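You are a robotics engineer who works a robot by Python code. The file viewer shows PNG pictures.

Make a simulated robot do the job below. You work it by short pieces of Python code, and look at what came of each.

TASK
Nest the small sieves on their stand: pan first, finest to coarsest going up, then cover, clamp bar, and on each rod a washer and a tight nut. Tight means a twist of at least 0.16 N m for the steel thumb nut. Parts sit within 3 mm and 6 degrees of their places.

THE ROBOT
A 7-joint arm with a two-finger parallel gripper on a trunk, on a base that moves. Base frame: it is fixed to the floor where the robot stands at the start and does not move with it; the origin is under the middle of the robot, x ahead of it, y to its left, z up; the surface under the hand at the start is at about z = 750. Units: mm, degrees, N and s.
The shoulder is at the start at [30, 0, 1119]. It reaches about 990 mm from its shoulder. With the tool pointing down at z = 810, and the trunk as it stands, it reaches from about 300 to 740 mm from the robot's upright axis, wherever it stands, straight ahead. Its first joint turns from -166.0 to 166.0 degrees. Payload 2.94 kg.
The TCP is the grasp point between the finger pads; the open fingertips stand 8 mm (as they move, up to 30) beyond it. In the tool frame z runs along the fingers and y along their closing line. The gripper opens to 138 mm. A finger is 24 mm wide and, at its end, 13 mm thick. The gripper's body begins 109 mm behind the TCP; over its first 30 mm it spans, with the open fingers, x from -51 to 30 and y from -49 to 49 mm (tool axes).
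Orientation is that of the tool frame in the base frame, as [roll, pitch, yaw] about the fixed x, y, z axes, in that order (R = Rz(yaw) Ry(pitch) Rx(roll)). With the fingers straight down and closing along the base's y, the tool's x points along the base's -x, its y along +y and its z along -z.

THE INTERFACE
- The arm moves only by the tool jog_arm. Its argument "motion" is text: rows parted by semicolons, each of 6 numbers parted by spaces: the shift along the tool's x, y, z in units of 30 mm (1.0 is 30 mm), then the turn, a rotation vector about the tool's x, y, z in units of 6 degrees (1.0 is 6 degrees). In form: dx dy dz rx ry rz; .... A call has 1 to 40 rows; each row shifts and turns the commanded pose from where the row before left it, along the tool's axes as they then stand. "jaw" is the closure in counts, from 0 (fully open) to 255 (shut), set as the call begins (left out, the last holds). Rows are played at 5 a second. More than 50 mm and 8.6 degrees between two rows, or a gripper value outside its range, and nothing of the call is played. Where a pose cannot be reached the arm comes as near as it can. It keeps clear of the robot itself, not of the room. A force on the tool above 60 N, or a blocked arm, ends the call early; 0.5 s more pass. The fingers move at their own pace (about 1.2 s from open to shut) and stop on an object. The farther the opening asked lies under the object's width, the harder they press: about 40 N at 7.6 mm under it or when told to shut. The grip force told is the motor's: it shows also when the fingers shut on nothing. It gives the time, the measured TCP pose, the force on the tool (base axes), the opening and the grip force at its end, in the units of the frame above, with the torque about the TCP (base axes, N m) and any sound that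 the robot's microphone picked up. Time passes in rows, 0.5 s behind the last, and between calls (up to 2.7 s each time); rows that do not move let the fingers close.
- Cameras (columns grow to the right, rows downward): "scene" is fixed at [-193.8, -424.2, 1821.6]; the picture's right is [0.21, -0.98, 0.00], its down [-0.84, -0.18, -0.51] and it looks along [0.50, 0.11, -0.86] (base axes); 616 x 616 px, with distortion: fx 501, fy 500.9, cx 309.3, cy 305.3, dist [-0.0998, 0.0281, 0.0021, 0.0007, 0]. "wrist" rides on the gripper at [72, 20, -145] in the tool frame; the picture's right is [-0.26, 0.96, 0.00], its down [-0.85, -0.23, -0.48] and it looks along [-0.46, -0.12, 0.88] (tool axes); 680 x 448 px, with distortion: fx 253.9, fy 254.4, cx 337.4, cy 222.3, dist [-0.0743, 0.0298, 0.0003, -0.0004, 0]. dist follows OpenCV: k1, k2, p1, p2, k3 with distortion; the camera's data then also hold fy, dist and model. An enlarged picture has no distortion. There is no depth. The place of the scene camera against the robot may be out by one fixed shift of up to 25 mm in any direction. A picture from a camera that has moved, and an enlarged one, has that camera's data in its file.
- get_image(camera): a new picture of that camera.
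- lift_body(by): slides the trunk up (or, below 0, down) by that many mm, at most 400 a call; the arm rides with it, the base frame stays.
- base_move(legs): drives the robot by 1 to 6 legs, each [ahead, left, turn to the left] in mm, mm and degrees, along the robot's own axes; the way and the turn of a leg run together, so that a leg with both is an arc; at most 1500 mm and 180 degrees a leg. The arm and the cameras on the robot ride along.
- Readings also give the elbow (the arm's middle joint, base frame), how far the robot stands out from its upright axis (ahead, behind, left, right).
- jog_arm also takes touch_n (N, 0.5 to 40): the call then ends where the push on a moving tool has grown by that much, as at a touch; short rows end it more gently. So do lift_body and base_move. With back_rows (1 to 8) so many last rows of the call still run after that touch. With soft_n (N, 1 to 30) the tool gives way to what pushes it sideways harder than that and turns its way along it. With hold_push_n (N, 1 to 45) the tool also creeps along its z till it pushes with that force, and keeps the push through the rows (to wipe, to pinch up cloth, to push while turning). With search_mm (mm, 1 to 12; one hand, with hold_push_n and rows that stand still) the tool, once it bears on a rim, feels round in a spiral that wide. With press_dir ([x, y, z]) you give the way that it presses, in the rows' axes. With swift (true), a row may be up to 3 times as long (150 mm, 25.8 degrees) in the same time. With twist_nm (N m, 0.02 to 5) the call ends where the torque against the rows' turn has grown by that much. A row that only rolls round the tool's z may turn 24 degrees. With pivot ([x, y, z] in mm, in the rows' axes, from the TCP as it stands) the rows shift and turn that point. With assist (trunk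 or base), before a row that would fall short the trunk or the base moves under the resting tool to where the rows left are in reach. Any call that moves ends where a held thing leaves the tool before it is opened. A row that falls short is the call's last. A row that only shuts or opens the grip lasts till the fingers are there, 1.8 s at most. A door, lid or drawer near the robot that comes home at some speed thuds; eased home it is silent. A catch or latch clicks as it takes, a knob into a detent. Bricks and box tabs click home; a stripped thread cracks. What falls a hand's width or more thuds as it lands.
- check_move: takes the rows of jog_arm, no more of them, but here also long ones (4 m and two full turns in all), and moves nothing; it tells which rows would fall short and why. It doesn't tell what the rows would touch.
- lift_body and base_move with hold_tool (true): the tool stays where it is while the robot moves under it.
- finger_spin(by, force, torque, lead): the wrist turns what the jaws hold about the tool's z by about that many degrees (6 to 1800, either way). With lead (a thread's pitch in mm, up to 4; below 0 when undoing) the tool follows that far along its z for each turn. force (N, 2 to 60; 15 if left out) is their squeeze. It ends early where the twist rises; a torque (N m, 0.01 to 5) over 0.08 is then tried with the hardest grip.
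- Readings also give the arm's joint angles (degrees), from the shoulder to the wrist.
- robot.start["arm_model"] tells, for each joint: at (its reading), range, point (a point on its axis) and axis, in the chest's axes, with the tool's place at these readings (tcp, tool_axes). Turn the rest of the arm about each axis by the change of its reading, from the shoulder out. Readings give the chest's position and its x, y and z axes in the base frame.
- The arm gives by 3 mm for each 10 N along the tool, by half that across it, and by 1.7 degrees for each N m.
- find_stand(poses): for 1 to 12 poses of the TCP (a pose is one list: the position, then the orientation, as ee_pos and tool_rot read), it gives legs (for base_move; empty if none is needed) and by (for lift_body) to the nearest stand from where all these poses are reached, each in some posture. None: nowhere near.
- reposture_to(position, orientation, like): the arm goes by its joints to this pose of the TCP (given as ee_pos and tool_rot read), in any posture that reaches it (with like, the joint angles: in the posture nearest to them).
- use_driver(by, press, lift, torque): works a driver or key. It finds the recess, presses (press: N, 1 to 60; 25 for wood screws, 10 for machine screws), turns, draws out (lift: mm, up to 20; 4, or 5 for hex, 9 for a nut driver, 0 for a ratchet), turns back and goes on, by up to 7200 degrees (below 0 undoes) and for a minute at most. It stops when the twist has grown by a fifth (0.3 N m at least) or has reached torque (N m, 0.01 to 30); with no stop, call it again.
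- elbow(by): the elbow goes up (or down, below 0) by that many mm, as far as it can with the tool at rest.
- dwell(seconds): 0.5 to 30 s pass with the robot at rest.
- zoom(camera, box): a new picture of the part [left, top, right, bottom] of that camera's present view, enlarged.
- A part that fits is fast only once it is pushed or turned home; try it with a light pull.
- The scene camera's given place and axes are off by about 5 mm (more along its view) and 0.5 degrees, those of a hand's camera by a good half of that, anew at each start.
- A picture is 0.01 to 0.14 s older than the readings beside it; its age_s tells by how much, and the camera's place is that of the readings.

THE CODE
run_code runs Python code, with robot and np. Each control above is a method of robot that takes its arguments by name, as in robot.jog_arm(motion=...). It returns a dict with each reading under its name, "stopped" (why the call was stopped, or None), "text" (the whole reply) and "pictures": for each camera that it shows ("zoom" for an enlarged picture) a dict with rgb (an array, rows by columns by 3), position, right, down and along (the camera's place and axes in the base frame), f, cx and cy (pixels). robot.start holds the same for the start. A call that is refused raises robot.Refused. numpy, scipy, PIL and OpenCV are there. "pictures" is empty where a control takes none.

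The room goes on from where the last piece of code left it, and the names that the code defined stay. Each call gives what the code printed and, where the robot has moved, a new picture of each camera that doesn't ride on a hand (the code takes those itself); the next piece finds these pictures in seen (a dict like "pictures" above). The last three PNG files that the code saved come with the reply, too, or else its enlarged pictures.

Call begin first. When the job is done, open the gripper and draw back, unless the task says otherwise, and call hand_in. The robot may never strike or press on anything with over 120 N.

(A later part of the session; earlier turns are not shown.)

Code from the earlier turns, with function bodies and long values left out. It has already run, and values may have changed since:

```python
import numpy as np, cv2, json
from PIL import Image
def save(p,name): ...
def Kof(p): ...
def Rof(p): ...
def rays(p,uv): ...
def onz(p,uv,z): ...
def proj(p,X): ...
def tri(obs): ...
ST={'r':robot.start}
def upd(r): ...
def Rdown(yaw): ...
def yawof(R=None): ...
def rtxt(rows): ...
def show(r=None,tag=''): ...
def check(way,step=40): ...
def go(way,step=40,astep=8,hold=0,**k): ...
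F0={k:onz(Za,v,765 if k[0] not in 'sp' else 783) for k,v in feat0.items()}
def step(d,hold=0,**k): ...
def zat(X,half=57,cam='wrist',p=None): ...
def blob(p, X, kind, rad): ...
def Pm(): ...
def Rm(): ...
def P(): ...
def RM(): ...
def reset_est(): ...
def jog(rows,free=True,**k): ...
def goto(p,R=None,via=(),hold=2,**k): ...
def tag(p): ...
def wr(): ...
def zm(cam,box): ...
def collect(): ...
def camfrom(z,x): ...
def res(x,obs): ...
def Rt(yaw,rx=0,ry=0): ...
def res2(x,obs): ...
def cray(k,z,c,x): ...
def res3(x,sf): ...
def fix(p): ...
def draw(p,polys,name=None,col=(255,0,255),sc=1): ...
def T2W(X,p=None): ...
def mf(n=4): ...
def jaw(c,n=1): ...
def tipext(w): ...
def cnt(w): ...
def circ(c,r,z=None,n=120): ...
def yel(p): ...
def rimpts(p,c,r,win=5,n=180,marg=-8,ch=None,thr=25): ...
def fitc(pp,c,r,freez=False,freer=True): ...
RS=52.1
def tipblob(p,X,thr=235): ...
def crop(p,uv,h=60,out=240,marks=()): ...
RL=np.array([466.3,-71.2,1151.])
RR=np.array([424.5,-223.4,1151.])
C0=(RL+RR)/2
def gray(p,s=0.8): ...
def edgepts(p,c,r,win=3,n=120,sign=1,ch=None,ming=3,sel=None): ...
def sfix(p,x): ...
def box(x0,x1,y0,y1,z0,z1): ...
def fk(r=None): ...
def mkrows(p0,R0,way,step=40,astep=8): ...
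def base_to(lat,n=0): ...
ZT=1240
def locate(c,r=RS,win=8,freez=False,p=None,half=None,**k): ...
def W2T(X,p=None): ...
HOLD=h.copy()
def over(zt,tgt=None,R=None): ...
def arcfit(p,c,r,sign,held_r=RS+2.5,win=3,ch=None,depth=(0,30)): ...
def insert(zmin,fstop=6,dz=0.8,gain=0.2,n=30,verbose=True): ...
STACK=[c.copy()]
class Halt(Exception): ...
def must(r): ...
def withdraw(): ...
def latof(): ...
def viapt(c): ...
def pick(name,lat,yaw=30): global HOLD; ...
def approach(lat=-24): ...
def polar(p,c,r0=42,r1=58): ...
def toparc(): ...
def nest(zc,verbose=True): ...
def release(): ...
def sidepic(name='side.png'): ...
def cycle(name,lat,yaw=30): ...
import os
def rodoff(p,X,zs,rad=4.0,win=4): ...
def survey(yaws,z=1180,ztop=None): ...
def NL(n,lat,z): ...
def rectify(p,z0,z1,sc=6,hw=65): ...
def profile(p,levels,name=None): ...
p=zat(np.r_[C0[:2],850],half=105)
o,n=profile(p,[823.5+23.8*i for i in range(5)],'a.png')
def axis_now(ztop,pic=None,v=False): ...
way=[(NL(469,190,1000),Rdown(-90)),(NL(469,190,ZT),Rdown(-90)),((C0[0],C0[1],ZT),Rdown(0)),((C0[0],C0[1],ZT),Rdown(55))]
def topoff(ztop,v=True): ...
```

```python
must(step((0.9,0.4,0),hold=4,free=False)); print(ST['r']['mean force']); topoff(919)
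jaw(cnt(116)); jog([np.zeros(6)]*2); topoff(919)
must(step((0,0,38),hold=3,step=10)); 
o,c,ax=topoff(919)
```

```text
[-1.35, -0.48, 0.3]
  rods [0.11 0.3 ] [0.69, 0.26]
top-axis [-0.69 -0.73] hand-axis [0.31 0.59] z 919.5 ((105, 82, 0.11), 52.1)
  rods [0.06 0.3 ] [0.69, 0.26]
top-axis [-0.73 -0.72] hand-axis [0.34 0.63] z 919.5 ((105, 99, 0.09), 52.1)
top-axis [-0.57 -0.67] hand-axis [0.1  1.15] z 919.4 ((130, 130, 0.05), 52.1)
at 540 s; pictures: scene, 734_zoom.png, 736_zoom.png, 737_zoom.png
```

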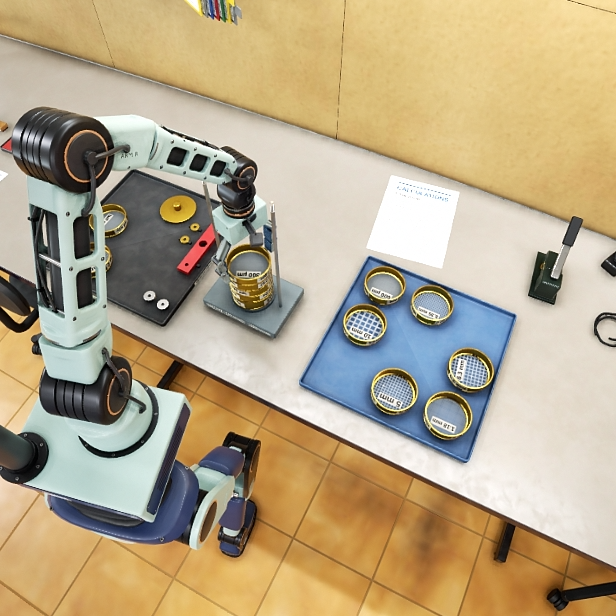

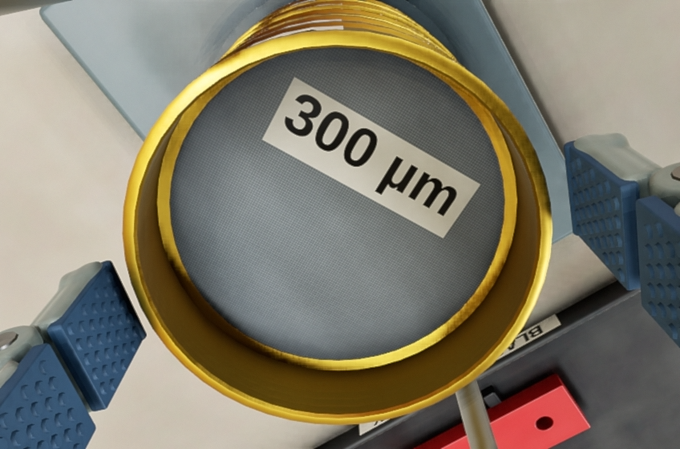

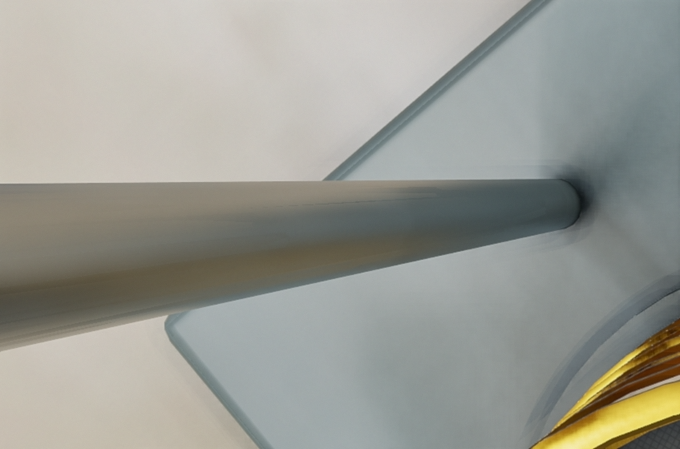

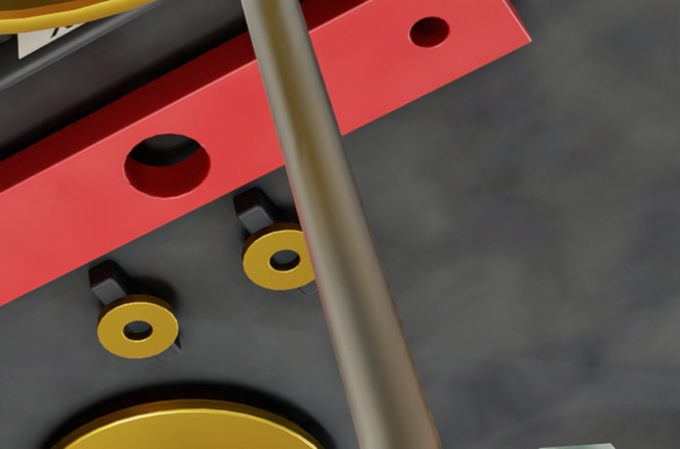

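```python
STACK[-1]=c.copy(); OFF=[o.copy()]; CS=np.array([444.7,-147.4])
def axis_now(ztop,pic=None,v=False):
    w=wr(); A=[];B=[];ims=[];sc_=[]
    for X,z0,z1 in ((RR,min(ztop-40,1060),min(ztop+30,1125)),(RL,ztop-3,min(ztop+40,1147))):
        Xm=np.r_[X[:2],(z0+z1)/2]; p=zat(Xm,half=57,p=w)
        n,d,k,sc=rodoff(p,X,np.linspace(z0,z1,40)); A.append(n);B.append(d); sc_.append(round(float(sc),2))
        Y=X[:2]+n*d; ims.append(draw(p,[np.array([np.r_[Y+s*4*n,z0],np.r_[Y+s*4*n,z1]]) for s in(-1,1)]))
    d=np.linalg.solve(np.array(A),np.array(B))
    if pic: Image.fromarray(np.hstack(ims)).save(pic)
    if v or min(sc_)<0.35: print('  rods',np.array(B),sc_)
    return C0[:2]+d-[0.6,0]
def nest(zc,verbose=True):
    must(goto(over(zc+5),Rdown(55),step=12,touch_n=4))
    for i in range(3):
        ax=axis_now(P()[2]-7); e=ax+0.5*OFF[-1]-T2W(HOLD)[:2]; print(' hover err',e)
        assert np.linalg.norm(e)<5
        if np.linalg.norm(e)<0.6: break
        must(step((e[0],e[1],0),hold=3,free=False))
    rows=mkrows(P(),RM(),[(P()*[1,1,0]+[0,0,zc-14],None)],step=1); r=jog(rows,touch_n=2.5); print(' touch depth',round(zc-Pm()[2],1))
    f=insert(zc-20,verbose=verbose); d=zc-Pm()[2]; print(' seated depth',round(d,1),f)
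    if not 7.2<d<11.5: return d
    step((0,0,(f[2]-1.5)/2.8),hold=3,free=False)
    for i in range(3):
        o,c,ax=topoff(P()[2]-HOLD[2]); f=np.array(ST['r']['mean force']); print('   F',f)
        if np.linalg.norm(o)<0.7 or np.linalg.norm(f[:2])>4: break
        e=-o*min(1,1.2/np.linalg.norm(o)); must(step((e[0],e[1],0),hold=3,free=False))
    return d
def release():
    f=mf(3); step((0,0,max(0,(f[2]-0.5)/2.8)),hold=2,free=False)
    jaw(cnt(118)); jog([np.zeros(6)]*2); z0=Pm()[2]; reset_est()
    must(goto((CS[0],CS[1],z0+25),Rdown(55),step=10,touch_n=4))
    o,c,ax=topoff(z0-HOLD[2]); print('pitch',round(c[2]-STACK[-1][2],1))
    STACK.append(c.copy()); OFF.append(o)
cycle('425',60); cycle('600',-330); os.remove('pick.png')
```

```text
base [19.6, 52.5, -0.6] want [15.89 57.86] ee [465.1, -65.1, 1237.2] [-180.0, 0.0, -125.0] stop None t 553.0
far [599.95 320.67 785.57] ((127, 127, 0.05), 52.1)
mid [600.26 320.48 786.09] ((129, 129, 0.05), 52.1)
low [-0.41  1.22  9.11] ((129, 128, 0.05), 52.1)
low [-0.22  0.24  7.91] ((129, 129, 0.05), 52.1)
grip 104.5 23.5 [0.09, -0.33, 0.02]
held [ 0.28 -0.26  8.14] ((129, 111, 0.11), 52.1) F [-0.06 -0.12 -1.11]
base [-14.5, -15.3, -0.7] want [ -6.36 -23.14] ee [510.3, 212.0, 1238.2] [-179.8, 0.2, -125.1] stop None t 570.6
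est reset; off by [-1.25 -0.18  4.5 ] [ 0.   0.2 -0.1]
 hover err [ 0.37 -1.36]
 hover err [-0.01  0.17]
 touch depth 9.8
 seated depth 9.9 [-2.03 -0.1   7.35]
top-axis [ 0.53 -0.21] hand-axis [0.52 0.02] z 941.8 ((125, 114, 0.1), 52.1)
   F [-0.92  0.16  2.87]
top-axis [ 1.39 -0.29] hand-axis [-1.73 -0.77] z 942.9 ((127, 127, 0.05), 52.1)
pitch 23.5
base [-81.5, -321.3, -0.4] want [ -87.41 -318.21] ee [373.7, -443.4, 1238.3] [179.9, -0.2, -124.7] stop None t 613.6
far [ 544.89 -465.97  785.65] ((131, 131, 0.05), 52.1)
mid [ 543.89 -465.91  786.49] ((130, 130, 0.04), 52.1)
low [-1.55  0.14  7.77] ((128, 128, 0.05), 52.1)
low [-0.53  0.47  7.71] ((129, 129, 0.04), 52.1)
grip 104.9 23.1 [-0.26, -0.12, -0.14]
held [-0.14 -0.26  7.92] ((129, 127, 0.08), 52.1) F [ 0.1   0.2  -1.05]
base [-3.7, -26.6, -0.5] want [ -6.36 -23.14] ee [548.1, -150.9, 1240.2] [-179.8, -0.1, -125.5] stop None t 631.4
 hover err [0.74 1.08]
 hover err [-0.2  -0.14]
 touch depth 9.3
 seated depth 9.4 [-0.2  -0.14  7.53]
top-axis [1.04 1.42] hand-axis [0.67 1.36] z 966.4 ((103, 88, 0.1), 52.1)
   F [ 0.08 -0.37  3.02]
top-axis [1.03 1.14] hand-axis [0.68 1.09] z 966.3 ((105, 87, 0.1), 52.1)
   F [-0.25  1.61  3.31]
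top-axis [-0.6  -1.38] hand-axis [-0.94 -1.41] z 966.4 ((104, 90, 0.1), 52.1)
   F [ 0.27  0.82 -0.13]
top-axis [-0.47  0.42] hand-axis [ 0.27 -0.23] z 966.8 ((124, 124, 0.05), 52.1)
pitch 23.9
at 662 s; pictures: scene, done_425.png, done_600.png
```

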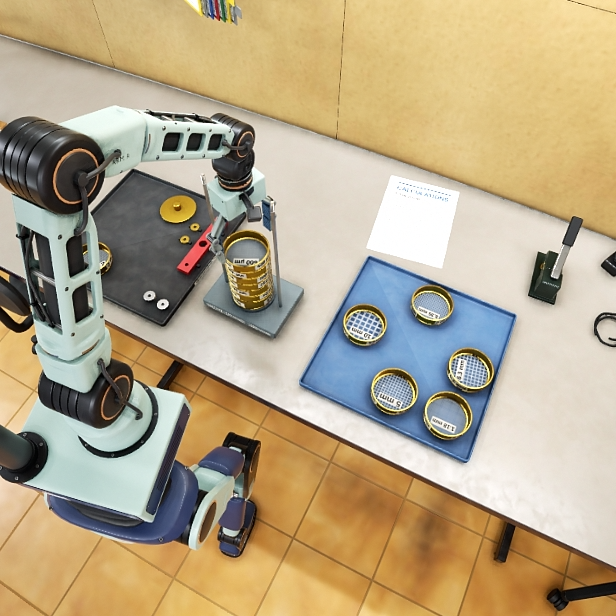

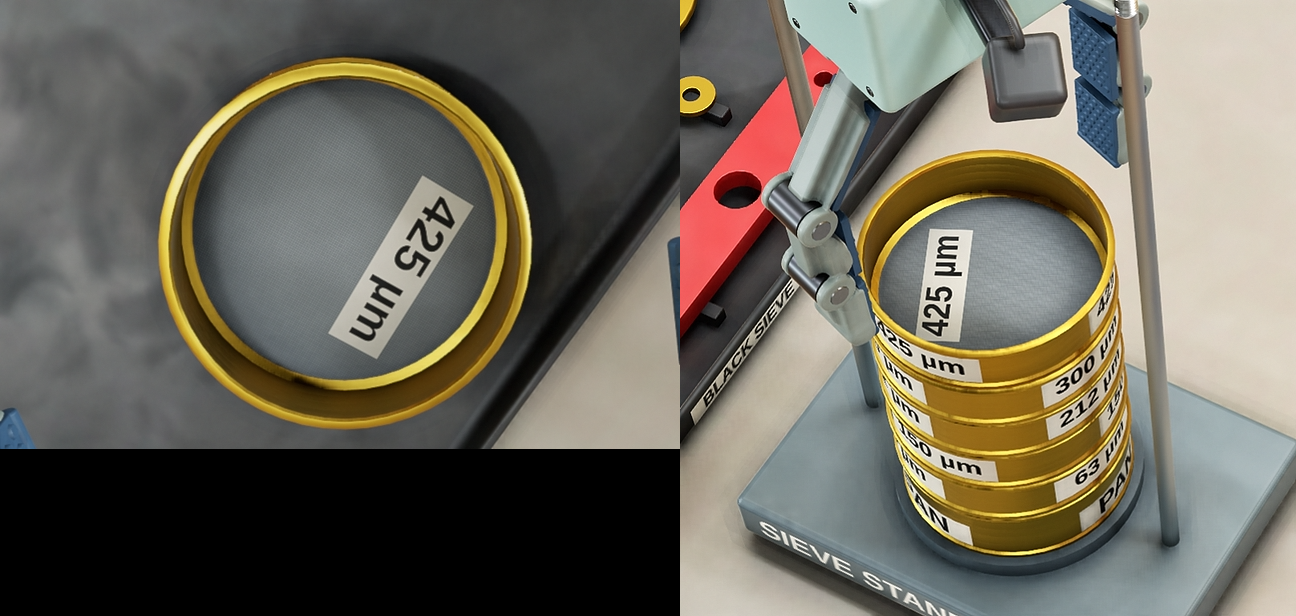

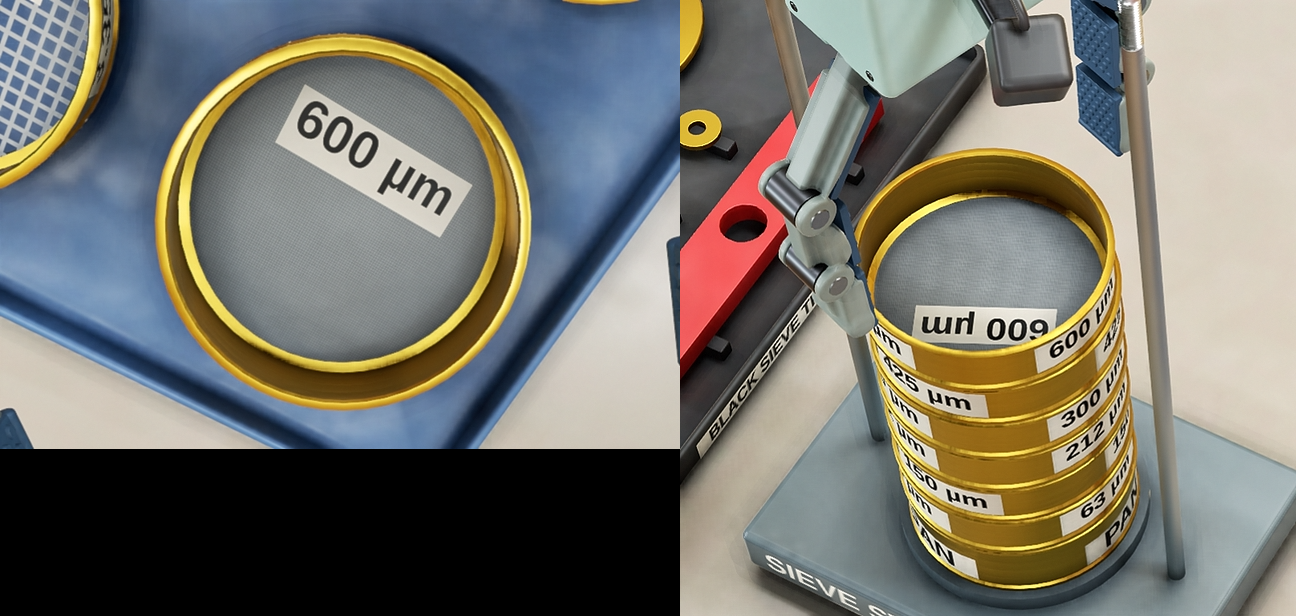

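```python
def nest(zc,verbose=True):
    must(goto(over(zc+5),Rdown(55),step=12,touch_n=4))
    for i in range(3):
        ax=axis_now(P()[2]-7); e=ax+0.5*OFF[-1]-T2W(HOLD)[:2]; print(' hover err',e)
        assert np.linalg.norm(e)<5
        if np.linalg.norm(e)<0.6: break
        must(step((e[0],e[1],0),hold=3,free=False))
    rows=mkrows(P(),RM(),[(P()*[1,1,0]+[0,0,zc-14],None)],step=1); r=jog(rows,touch_n=2.5); print(' touch depth',round(zc-Pm()[2],1))
    f=insert(zc-20,verbose=verbose); d=zc-Pm()[2]; print(' seated depth',round(d,1),f)
    if not 7.2<d<11.5: return d
    step((0,0,(f[2]-1.5)/2.8),hold=3,free=False)
    for i in range(4):
        o,c,ax=topoff(P()[2]-HOLD[2]); f=np.array(ST['r']['mean force'])
        if np.linalg.norm(o)<1.0 or np.linalg.norm(f[:2])>4 or i==3: break
        e=-o*min(0.7,1.0/np.linalg.norm(o)); must(step((e[0],e[1],0),hold=3,free=False))
    return d
cycle('1.18',-280); cycle('2',-24); cycle('3.35',-330); os.remove('pick.png')
```

```text
base [-77.0, -268.3, -0.8] want [ -74.17 -270.  ] ee [372.7, -394.5, 1239.5] [179.7, 0.1, -125.1] stop None t 673.0
far [ 231.38 -648.57  786.89] ((132, 132, 0.05), 52.1)
mid [ 231.44 -648.41  787.18] ((129, 129, 0.05), 52.1)
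low [-0.48  0.12  8.5 ] ((129, 129, 0.05), 52.1)
low [-0.51  0.09  7.07] ((129, 129, 0.05), 52.1)
grip 104.5 24.1 [0.12, 0.39, 0.68]
held [-0.25 -0.19  7.32] ((120, 108, 0.07), 52.1) F [-0.08 -0.1  -0.94]
base [-7.3, -23.9, -1.1] want [ -6.36 -23.14] ee [304.2, -402.7, 1239.2] [-179.8, -0.1, -125.2] stop None t 691.8
 hover err [-1.73  1.24]
 hover err [-0.15 -0.61]
 hover err [-0.43  0.36]
 touch depth 9.2
 seated depth 9.8 [-0.22  0.12  6.85]
top-axis [-1.55  0.83] hand-axis [-1.78  0.69] z 989.0 ((92, 81, 0.14), 52.1)
top-axis [-1.42  0.81] hand-axis [-1.67  0.68] z 988.9 ((93, 86, 0.15), 52.1)
top-axis [0.46 0.25] hand-axis [0.22 0.12] z 988.9 ((94, 84, 0.14), 52.1)
top-axis [0.61 0.31] hand-axis [-1.05 -1.64] z 990.9 ((102, 99, 0.06), 52.1)
pitch 24.0
far [461.2  307.7  786.43] ((128, 128, 0.05), 52.1)
mid [461.55 307.04 787.  ] ((129, 129, 0.04), 52.1)
low [0.82 0.07 7.29] ((129, 129, 0.05), 52.1)
low [-0.02 -0.29  7.52] ((129, 129, 0.05), 52.1)
grip 104.1 23.2 [-0.17, -0.34, -0.1]
held [ 0.01 -0.23  7.54] ((129, 116, 0.05), 52.1) F [ 0.01  0.06 -1.15]
 hover err [ 0.13 -0.81]
 hover err [-0.2   0.25]
 touch depth 8.7
 seated depth 8.8 [0.04 0.2  7.31]
top-axis [-0.27  0.31] hand-axis [-0.57  0.24] z 1013.6 ((114, 102, 0.1), 52.1)
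top-axis [-0.42  0.54] hand-axis [-0.14  1.18] z 1014.9 ((101, 99, 0.06), 52.1)
pitch 24.0
base [-85.3, -327.2, -0.7] want [ -87.41 -318.21] ee [368.8, -451.3, 1240.3] [-179.9, -0.2, -125.1] stop None t 785.2
far [ 513.53 -589.66  786.12] ((130, 130, 0.05), 52.1)
mid [ 512.9  -590.11  785.56] ((129, 129, 0.04), 52.1)
low [1.23 1.04 7.54] ((130, 130, 0.04), 52.1)
low [-0.2   0.45  7.46] ((129, 129, 0.05), 52.1)
grip 104.8 24.1 [0.2, -0.17, 2.45]
held [-0.11 -0.22  7.71] ((129, 128, 0.06), 52.1) F [-0.07 -0.13 -0.94]
base [-8.4, -23.6, -1.2] want [ -6.36 -23.14] ee [516.0, -247.3, 1239.3] [179.8, -0.2, -125.1] stop None t 803.3
 hover err [-0.82  1.25]
 hover err [ 0.54 -0.84]
 hover err [-0.95  0.07]
 touch depth 10.4
 seated depth 10.4 [-0.3   1.6   6.75]
top-axis [-0.07  1.89] hand-axis [-0.37  1.85] z 1036.9 ((119, 109, 0.09), 52.1)
top-axis [-0.    1.14] hand-axis [-0.29  1.11] z 1036.9 ((120, 107, 0.09), 52.1)
top-axis [ 0.06 -0.14] hand-axis [-0.24 -0.18] z 1036.9 ((118, 104, 0.1), 52.1)
top-axis [ 0.21 -0.19] hand-axis [-0.27 -0.38] z 1039.0 ((100, 89, 0.1), 52.1)
pitch 24.1
at 832 s; pictures: scene, done_1.18.png, done_2.png, done_3.35.png
```

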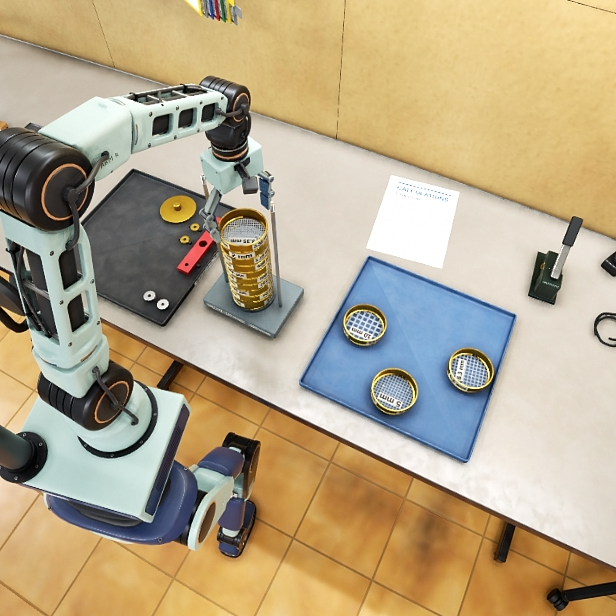

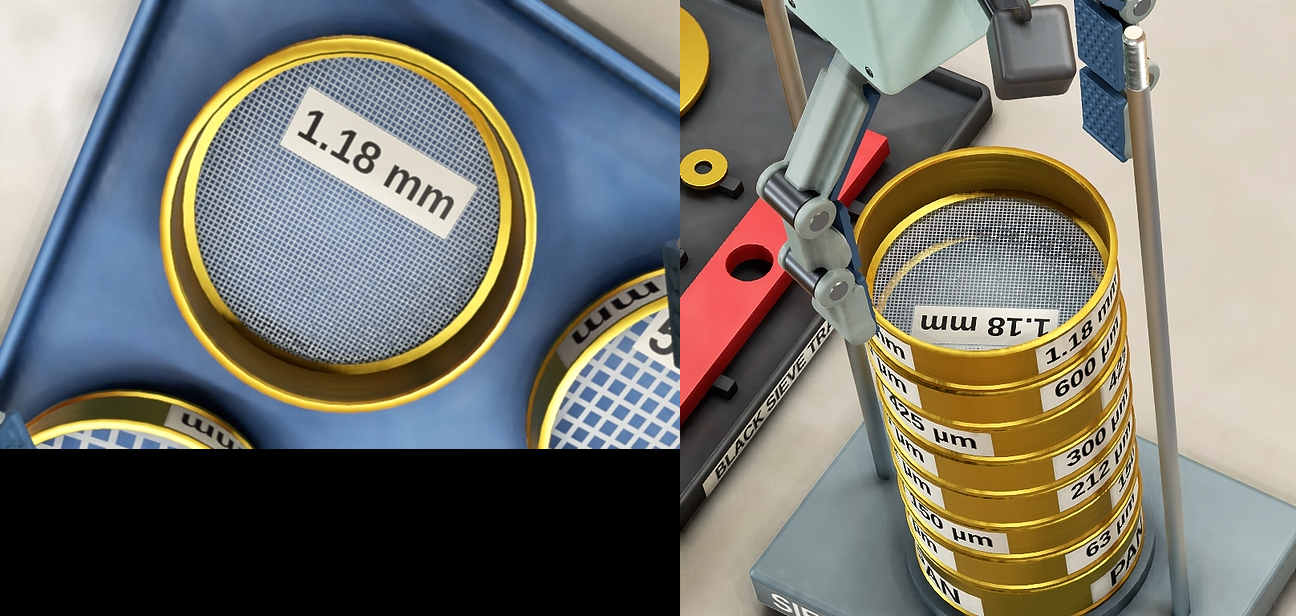

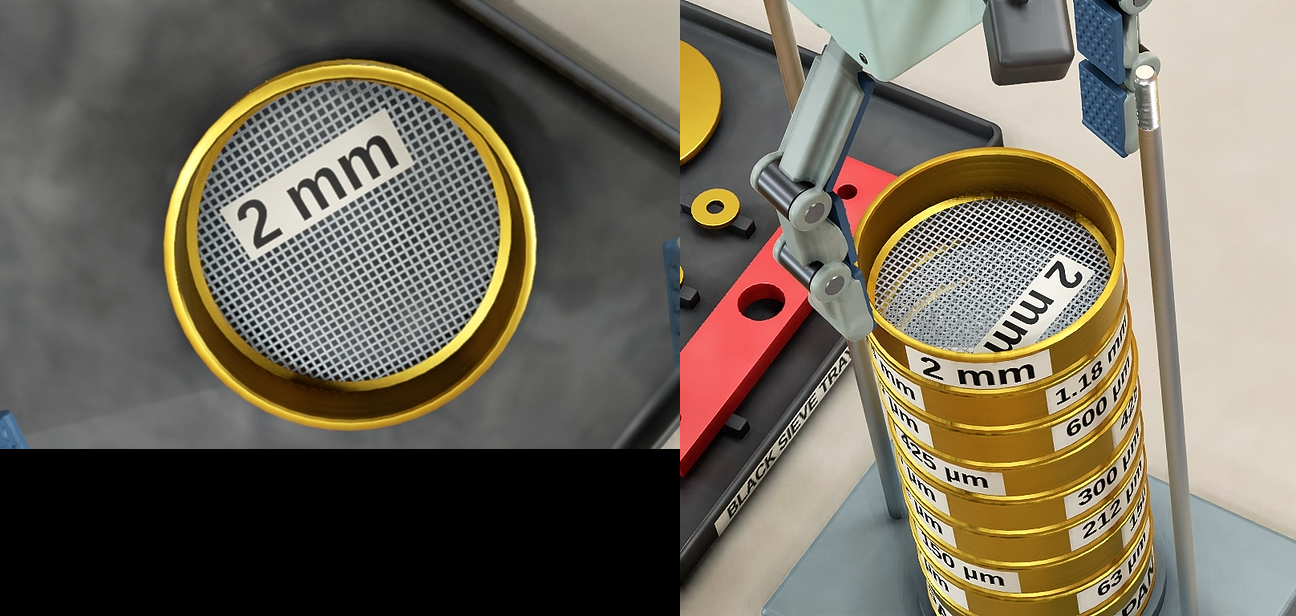

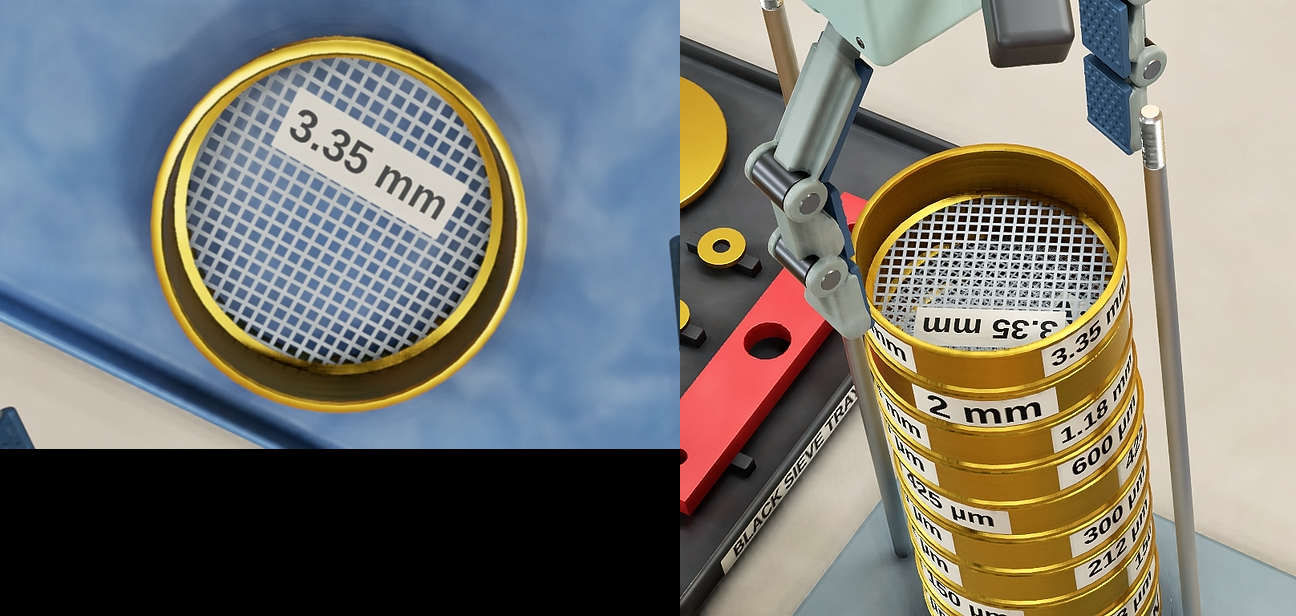

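```python
cycle('5',-200); cycle('6.3',-330); cycle('10',-250); os.remove('pick.png')
```

```text
base [-48.4, -195.8, -1.1] want [ -52.98 -192.86] ee [400.7, -317.9, 1239.1] [179.9, -0.1, -125.2] stop None t 840.0
far [ 265.91 -523.7   786.12] ((128, 128, 0.05), 52.1)
mid [ 265.62 -524.87  786.68] ((129, 129, 0.05), 52.1)
low [0.76 1.08 8.39] ((130, 130, 0.05), 52.1)
low [-0.2   0.9   7.19] ((130, 130, 0.05), 52.1)
grip 105.1 23.9 [0.16, 0.18, 0.07]
held [-0.13 -0.26  7.39] ((129, 127, 0.05), 52.1) F [ 0.18  0.02 -1.41]
base [-7.6, -21.1, -1.1] want [ -6.36 -23.14] ee [308.4, -349.2, 1241.3] [-179.7, 0.2, -125.0] stop None t 857.7
 hover err [-0.46  0.94]
 hover err [-0.23 -0.19]
 touch depth 8.9
 seated depth 9.4 [-0.14  0.12  7.23]
top-axis [-0.89  0.12] hand-axis [-0.96  0.13] z 1062.5 ((126, 115, 0.05), 52.1)
top-axis [-1.65  0.25] hand-axis [-0.28  0.58] z 1063.4 ((116, 110, 0.05), 52.1)
pitch 24.3
base [-86.1, -320.5, -0.9] want [ -87.41 -318.21] ee [367.3, -446.5, 1240.9] [180.0, -0.1, -124.7] stop None t 890.0
far [ 351.44 -692.97  785.95] ((134, 134, 0.05), 52.1)
mid [ 353.19 -693.08  787.18] ((128, 128, 0.05), 52.1)
low [ 0.67 -0.46  7.21] ((129, 129, 0.05), 52.1)
low [0.33 0.45 7.01] ((130, 130, 0.05), 52.1)
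grip 103.4 19.6 [-0.16, -0.13, -0.08]
held [ 0.32 -0.3   7.06] ((129, 120, 0.05), 52.1) F [ 0.07 -0.19 -1.13]
base [-6.5, -19.6, -0.8] want [ -6.36 -23.14] ee [424.1, -384.9, 1239.8] [179.9, -0.2, -125.2] stop None t 908.6
 hover err [-1.51 -0.39]
 hover err [-0.41 -0.17]
 touch depth 4.1
 seated depth 9.6 [ 0.45 -0.43  6.53]
top-axis [-0.37 -0.4 ] hand-axis [-0.43  0.01] z 1085.8 ((128, 126, 0.06), 52.1)
top-axis [-0.68  0.12] hand-axis [-0.11  0.72] z 1087.0 ((120, 116, 0.05), 52.1)
pitch 23.6
base [-63.7, -235.5, -0.9] want [ -66.22 -241.07] ee [385.0, -368.5, 1240.3] [-179.9, 0.0, -125.0] stop None t 945.2
far [ 419.54 -432.57  785.99] ((132, 132, 0.05), 52.1)
mid [ 420.9  -432.96  786.09] ((129, 129, 0.04), 52.1)
low [-0.08 -1.2   7.18] ((129, 129, 0.05), 52.1)
low [-0.45 -0.15  7.27] ((129, 129, 0.05), 52.1)
grip 104.5 23.5 [-0.09, 0.11, 0.53]
held [-0.6  -0.33  7.35] ((129, 129, 0.05), 52.1) F [ 0.12  0.19 -1.11]
base [-9.4, -25.7, -0.7] want [ -6.36 -23.14] ee [481.2, -220.4, 1240.4] [-179.9, -0.2, -125.2] stop None t 962.6
 hover err [-0.88 -1.06]
 hover err [-1.23  0.  ]
 hover err [-0.33  0.25]
 touch depth 10.1
 seated depth 9.8 [0.27 0.04 6.42]
top-axis [-1.66 -1.02] hand-axis [-1.99 -1.34] z 1109.1 ((117, 108, 0.05), 52.1)
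top-axis [-1.39 -1.  ] hand-axis [-1.75 -1.33] z 1109.1 ((117, 110, 0.06), 52.1)
top-axis [-0.17 -0.23] hand-axis [-0.52 -0.55] z 1109.1 ((117, 112, 0.06), 52.1)
top-axis [-0.13  0.09] hand-axis [0.04 1.63] z 1111.6 ((125, 121, 0.05), 52.1)
pitch 24.6
at 988 s; pictures: scene, done_5.png, done_6.3.png, done_10.png
```

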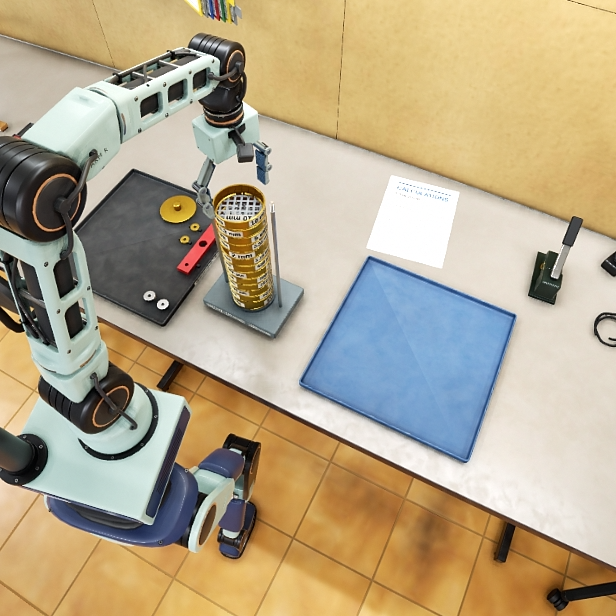

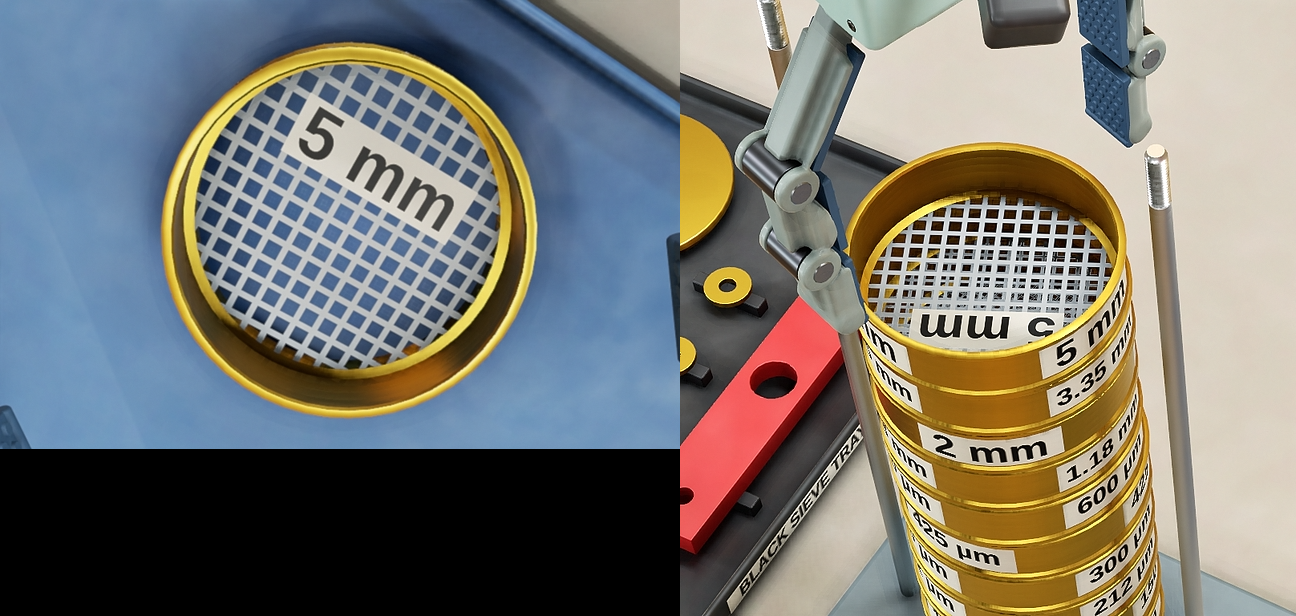

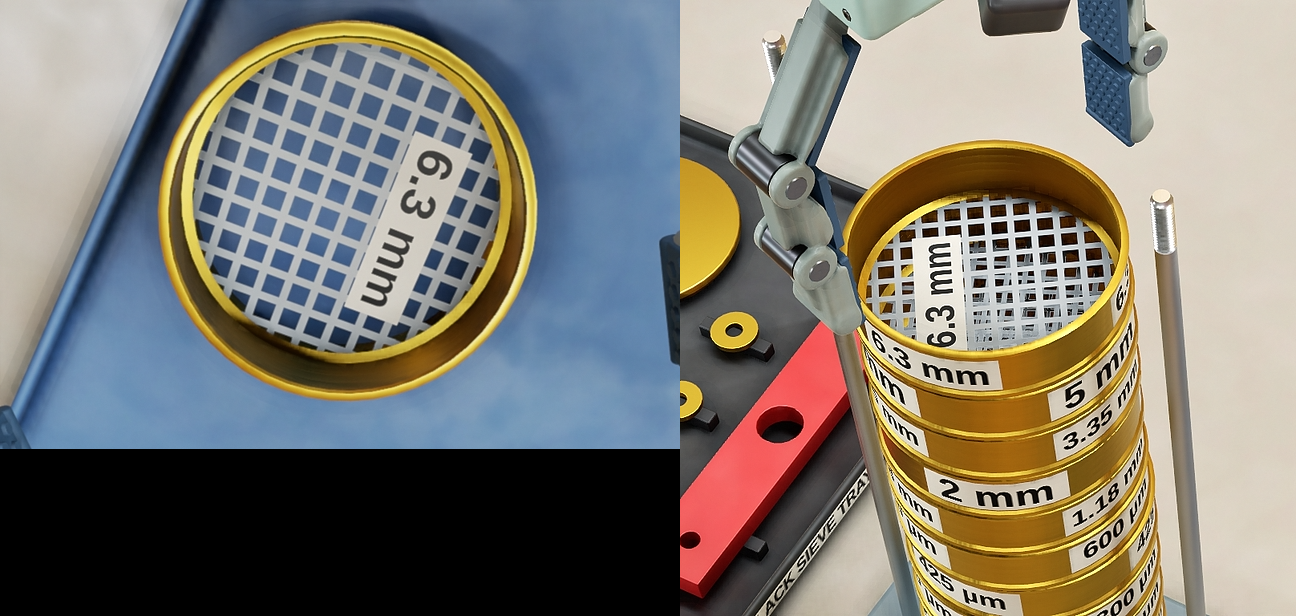

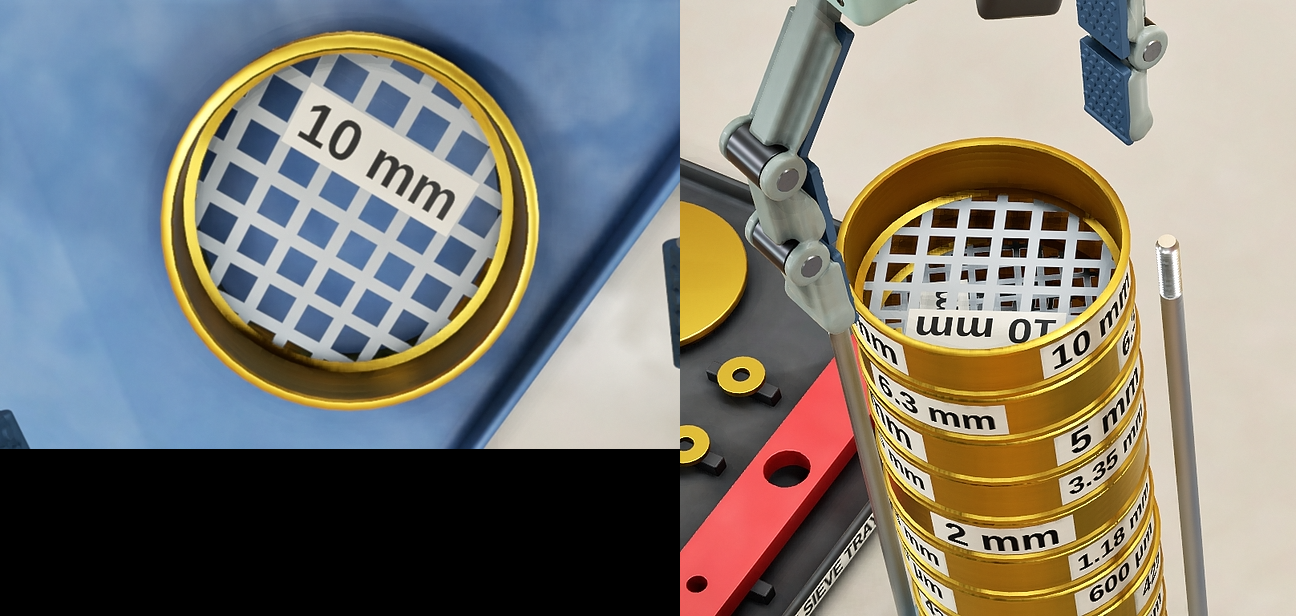

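```python
withdraw()
Rv=Rt(-90,0,-35)
way=[((C0[0],C0[1],ZT),Rdown(0)),(NL(469,200,ZT),Rdown(-90)),(NL(469,200,1100),Rdown(-90)),(NL(469,170,1060),Rv)]
print(check(way)); must(go(way,hold=2)); show()
w=wr(); save(w,'a.png')
lev=[823.5+24*i for i in range(13)]
def rect2(z0,z1):
    p=zat(np.r_[C0[:2],(z0+z1)/2],half=125); im,U,Zz,n,L=rectify(p,z0,z1,sc=4)
    d=rodoff(p,RL,np.linspace(z0,z1,40))[1]
    for s in(-1,1): im[:,int(round((d+s*51.3+65)*4))]=(255,0,255)
    return im
a=rect2(960,1125); b=rect2(790,960)
Image.fromarray(np.vstack([a,b])).save('b.png')
```

```text
every row is in reach
 t 996.5 pos [498.0, 39.5, 1061.0] rot [179.9, 35.0, 89.8] F [0.0, -0.8, -1.1] T [0.0, -0.02, 0.03] w 118.5 g 0.1 stop None
at 997 s; pictures: scene, a.png, b.png
```

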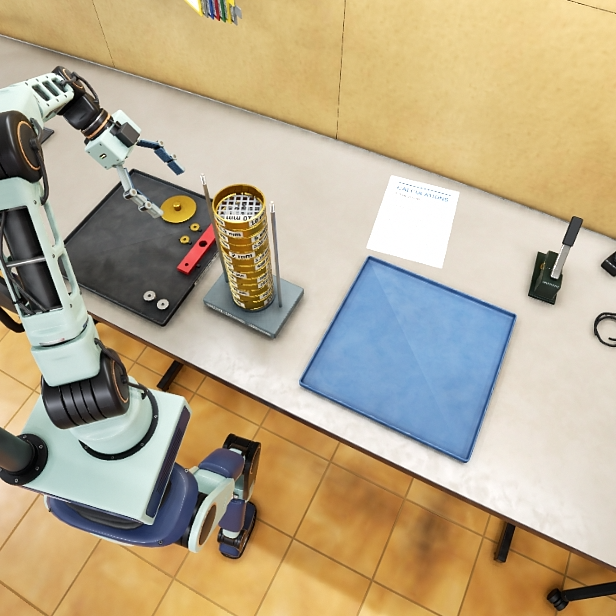

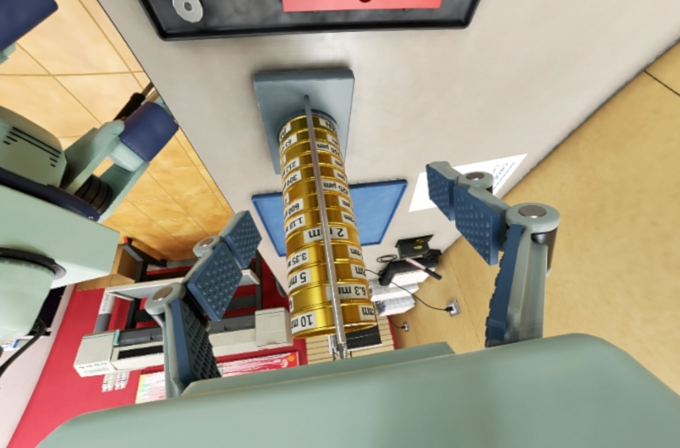

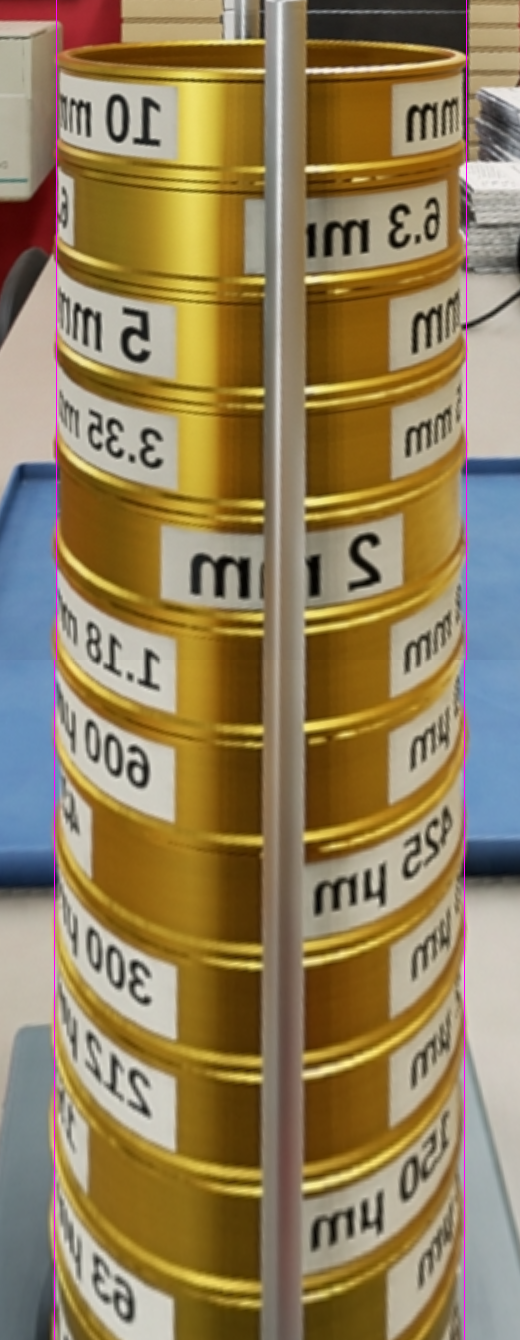

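```python
way=[(NL(469,220,1000),Rdown(-90)),((540,170,900),Rdown(-30)),((560,130,810),Rt(-15,0,-25))]
print(check(way)); must(go(way,hold=2)); show()
w=wr(); save(w,'a.png')
G1=zat(np.array([690,146,768.]),half=70,p=w); G2=zat(F0['wA']+[20,-5,0],half=70,p=w); G3=zat(np.array([600,25,768.]),half=100,p=w)
Image.fromarray(np.vstack([np.hstack([G1['rgb'],G2['rgb']]),np.hstack([G3['rgb'],G3['rgb']*0])])[::-1,::-1]).save('b.png')
```

```text
every row is in reach
 t 1000.4 pos [560.5, 129.4, 809.5] rot [179.9, 25.1, 165.0] F [0.3, -0.2, 0.0] T [0.05, 0.01, 0.0] w 118.5 g 0.1 stop None
at 1000 s; pictures: scene, a.png, b.png
```

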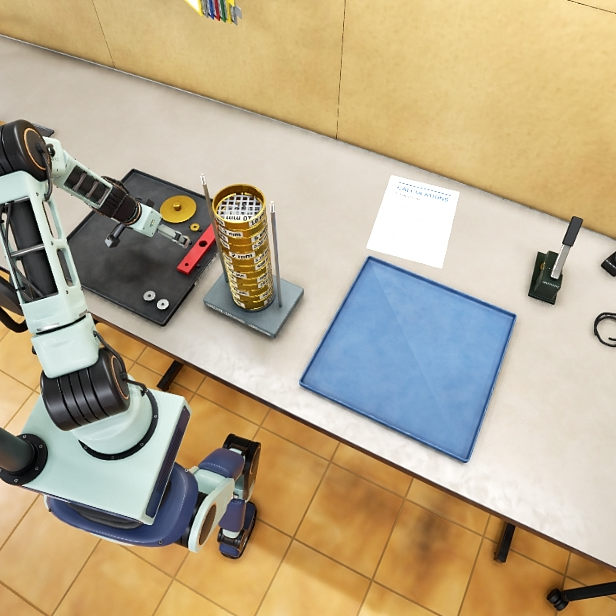

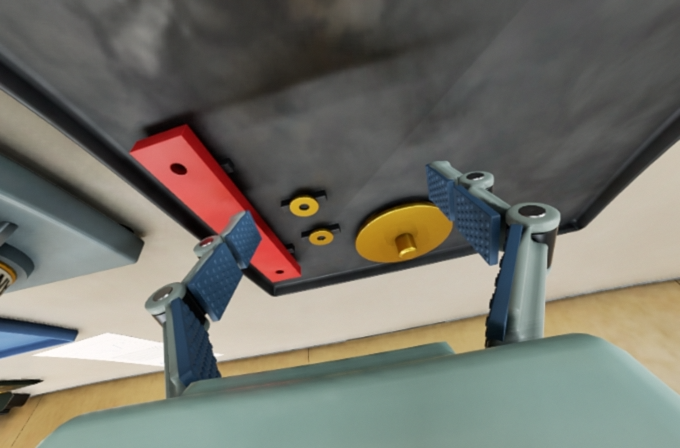

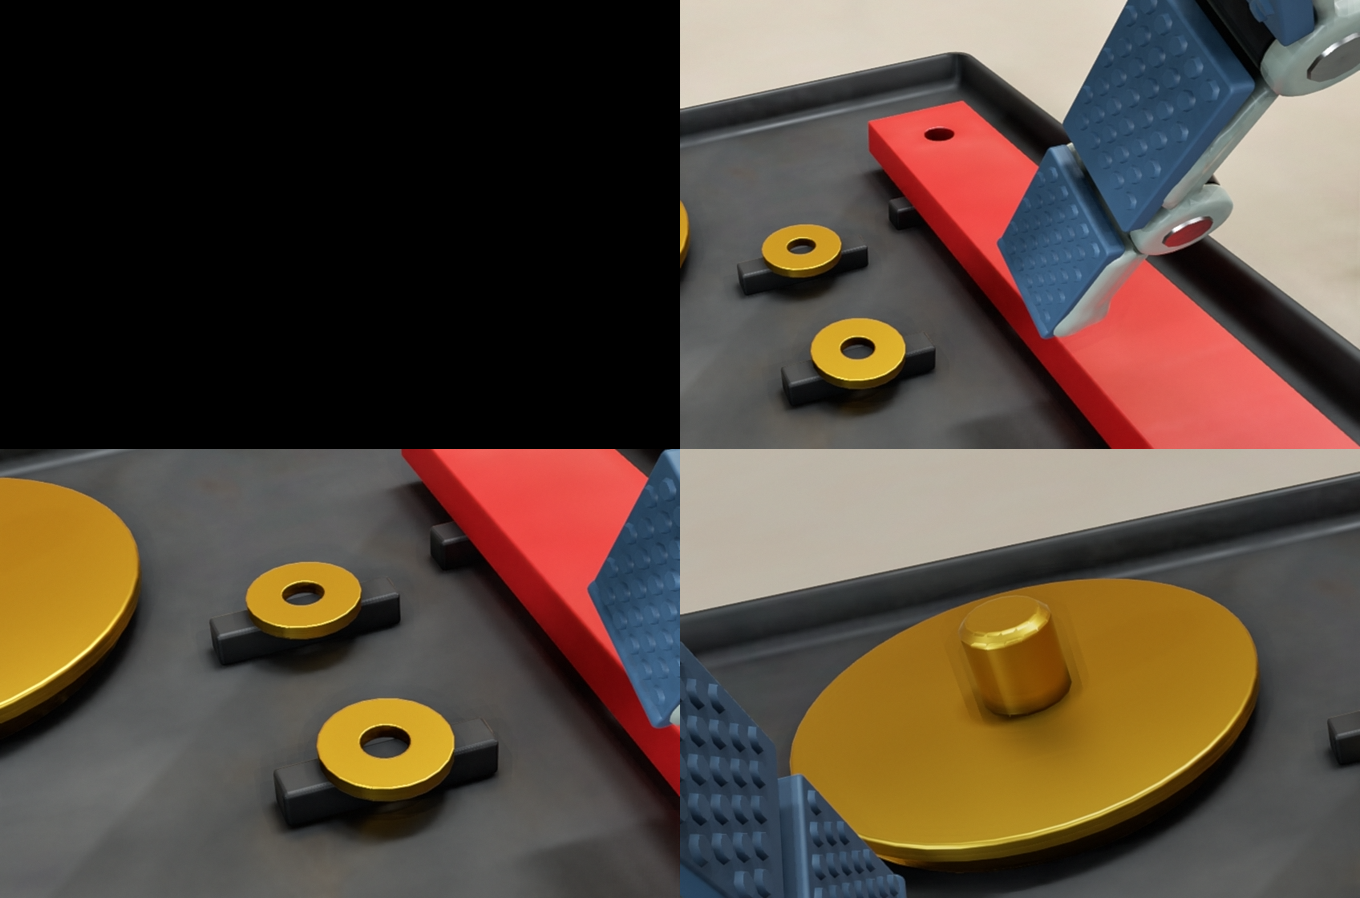

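```python
must(goto((560,150,950),Rdown(0)))
must(base_to(80))
must(goto((700,150,880),Rdown(30),jaw=cnt(70)))
c,p,q=locate([689,146,766],win=8); print(c,q); GC=p
uvA=rimpts(p,c,RS,win=3); uvB=np.array([(791,760),(800,715),(830,680),(900,630),(1100,579),(1180,588),(1235,615),(1257,655)],float); uvB=np.c_[1359-uvB[:,0],897-uvB[:,1]]
cc,rr,q=fitc([(p,uvA),(G1,np.repeat(uvB,8,0))],c,RS,freez=True); print(cc,rr,q)
a=draw(p,[circ(cc,rr),circ(cc,9,cc[2]+20),circ(cc,9,cc[2])]); b=draw(G1,[circ(cc,rr),circ(cc,9,cc[2]+20),circ(cc,9,cc[2]),circ(cc,rr,cc[2]-4),circ(cc,48,753.5)])
Image.fromarray(cv2.resize(np.vstack([a,b]),None,fx=1.4,fy=1.4)).save('a.png')
```

```text
base [24.3, 71.3, -0.9] want [21.19 77.14] ee [591.6, 250.5, 949.4] [-179.9, 0.0, -180.0] stop None t 1003.7
[687.46 145.69 766.  ] ((142, 132, 0.19), 51.87)
[687.74 145.8  765.77] 51.910108417796756 (206, 148, 0.05)
at 1005 s; pictures: scene, a.png
```

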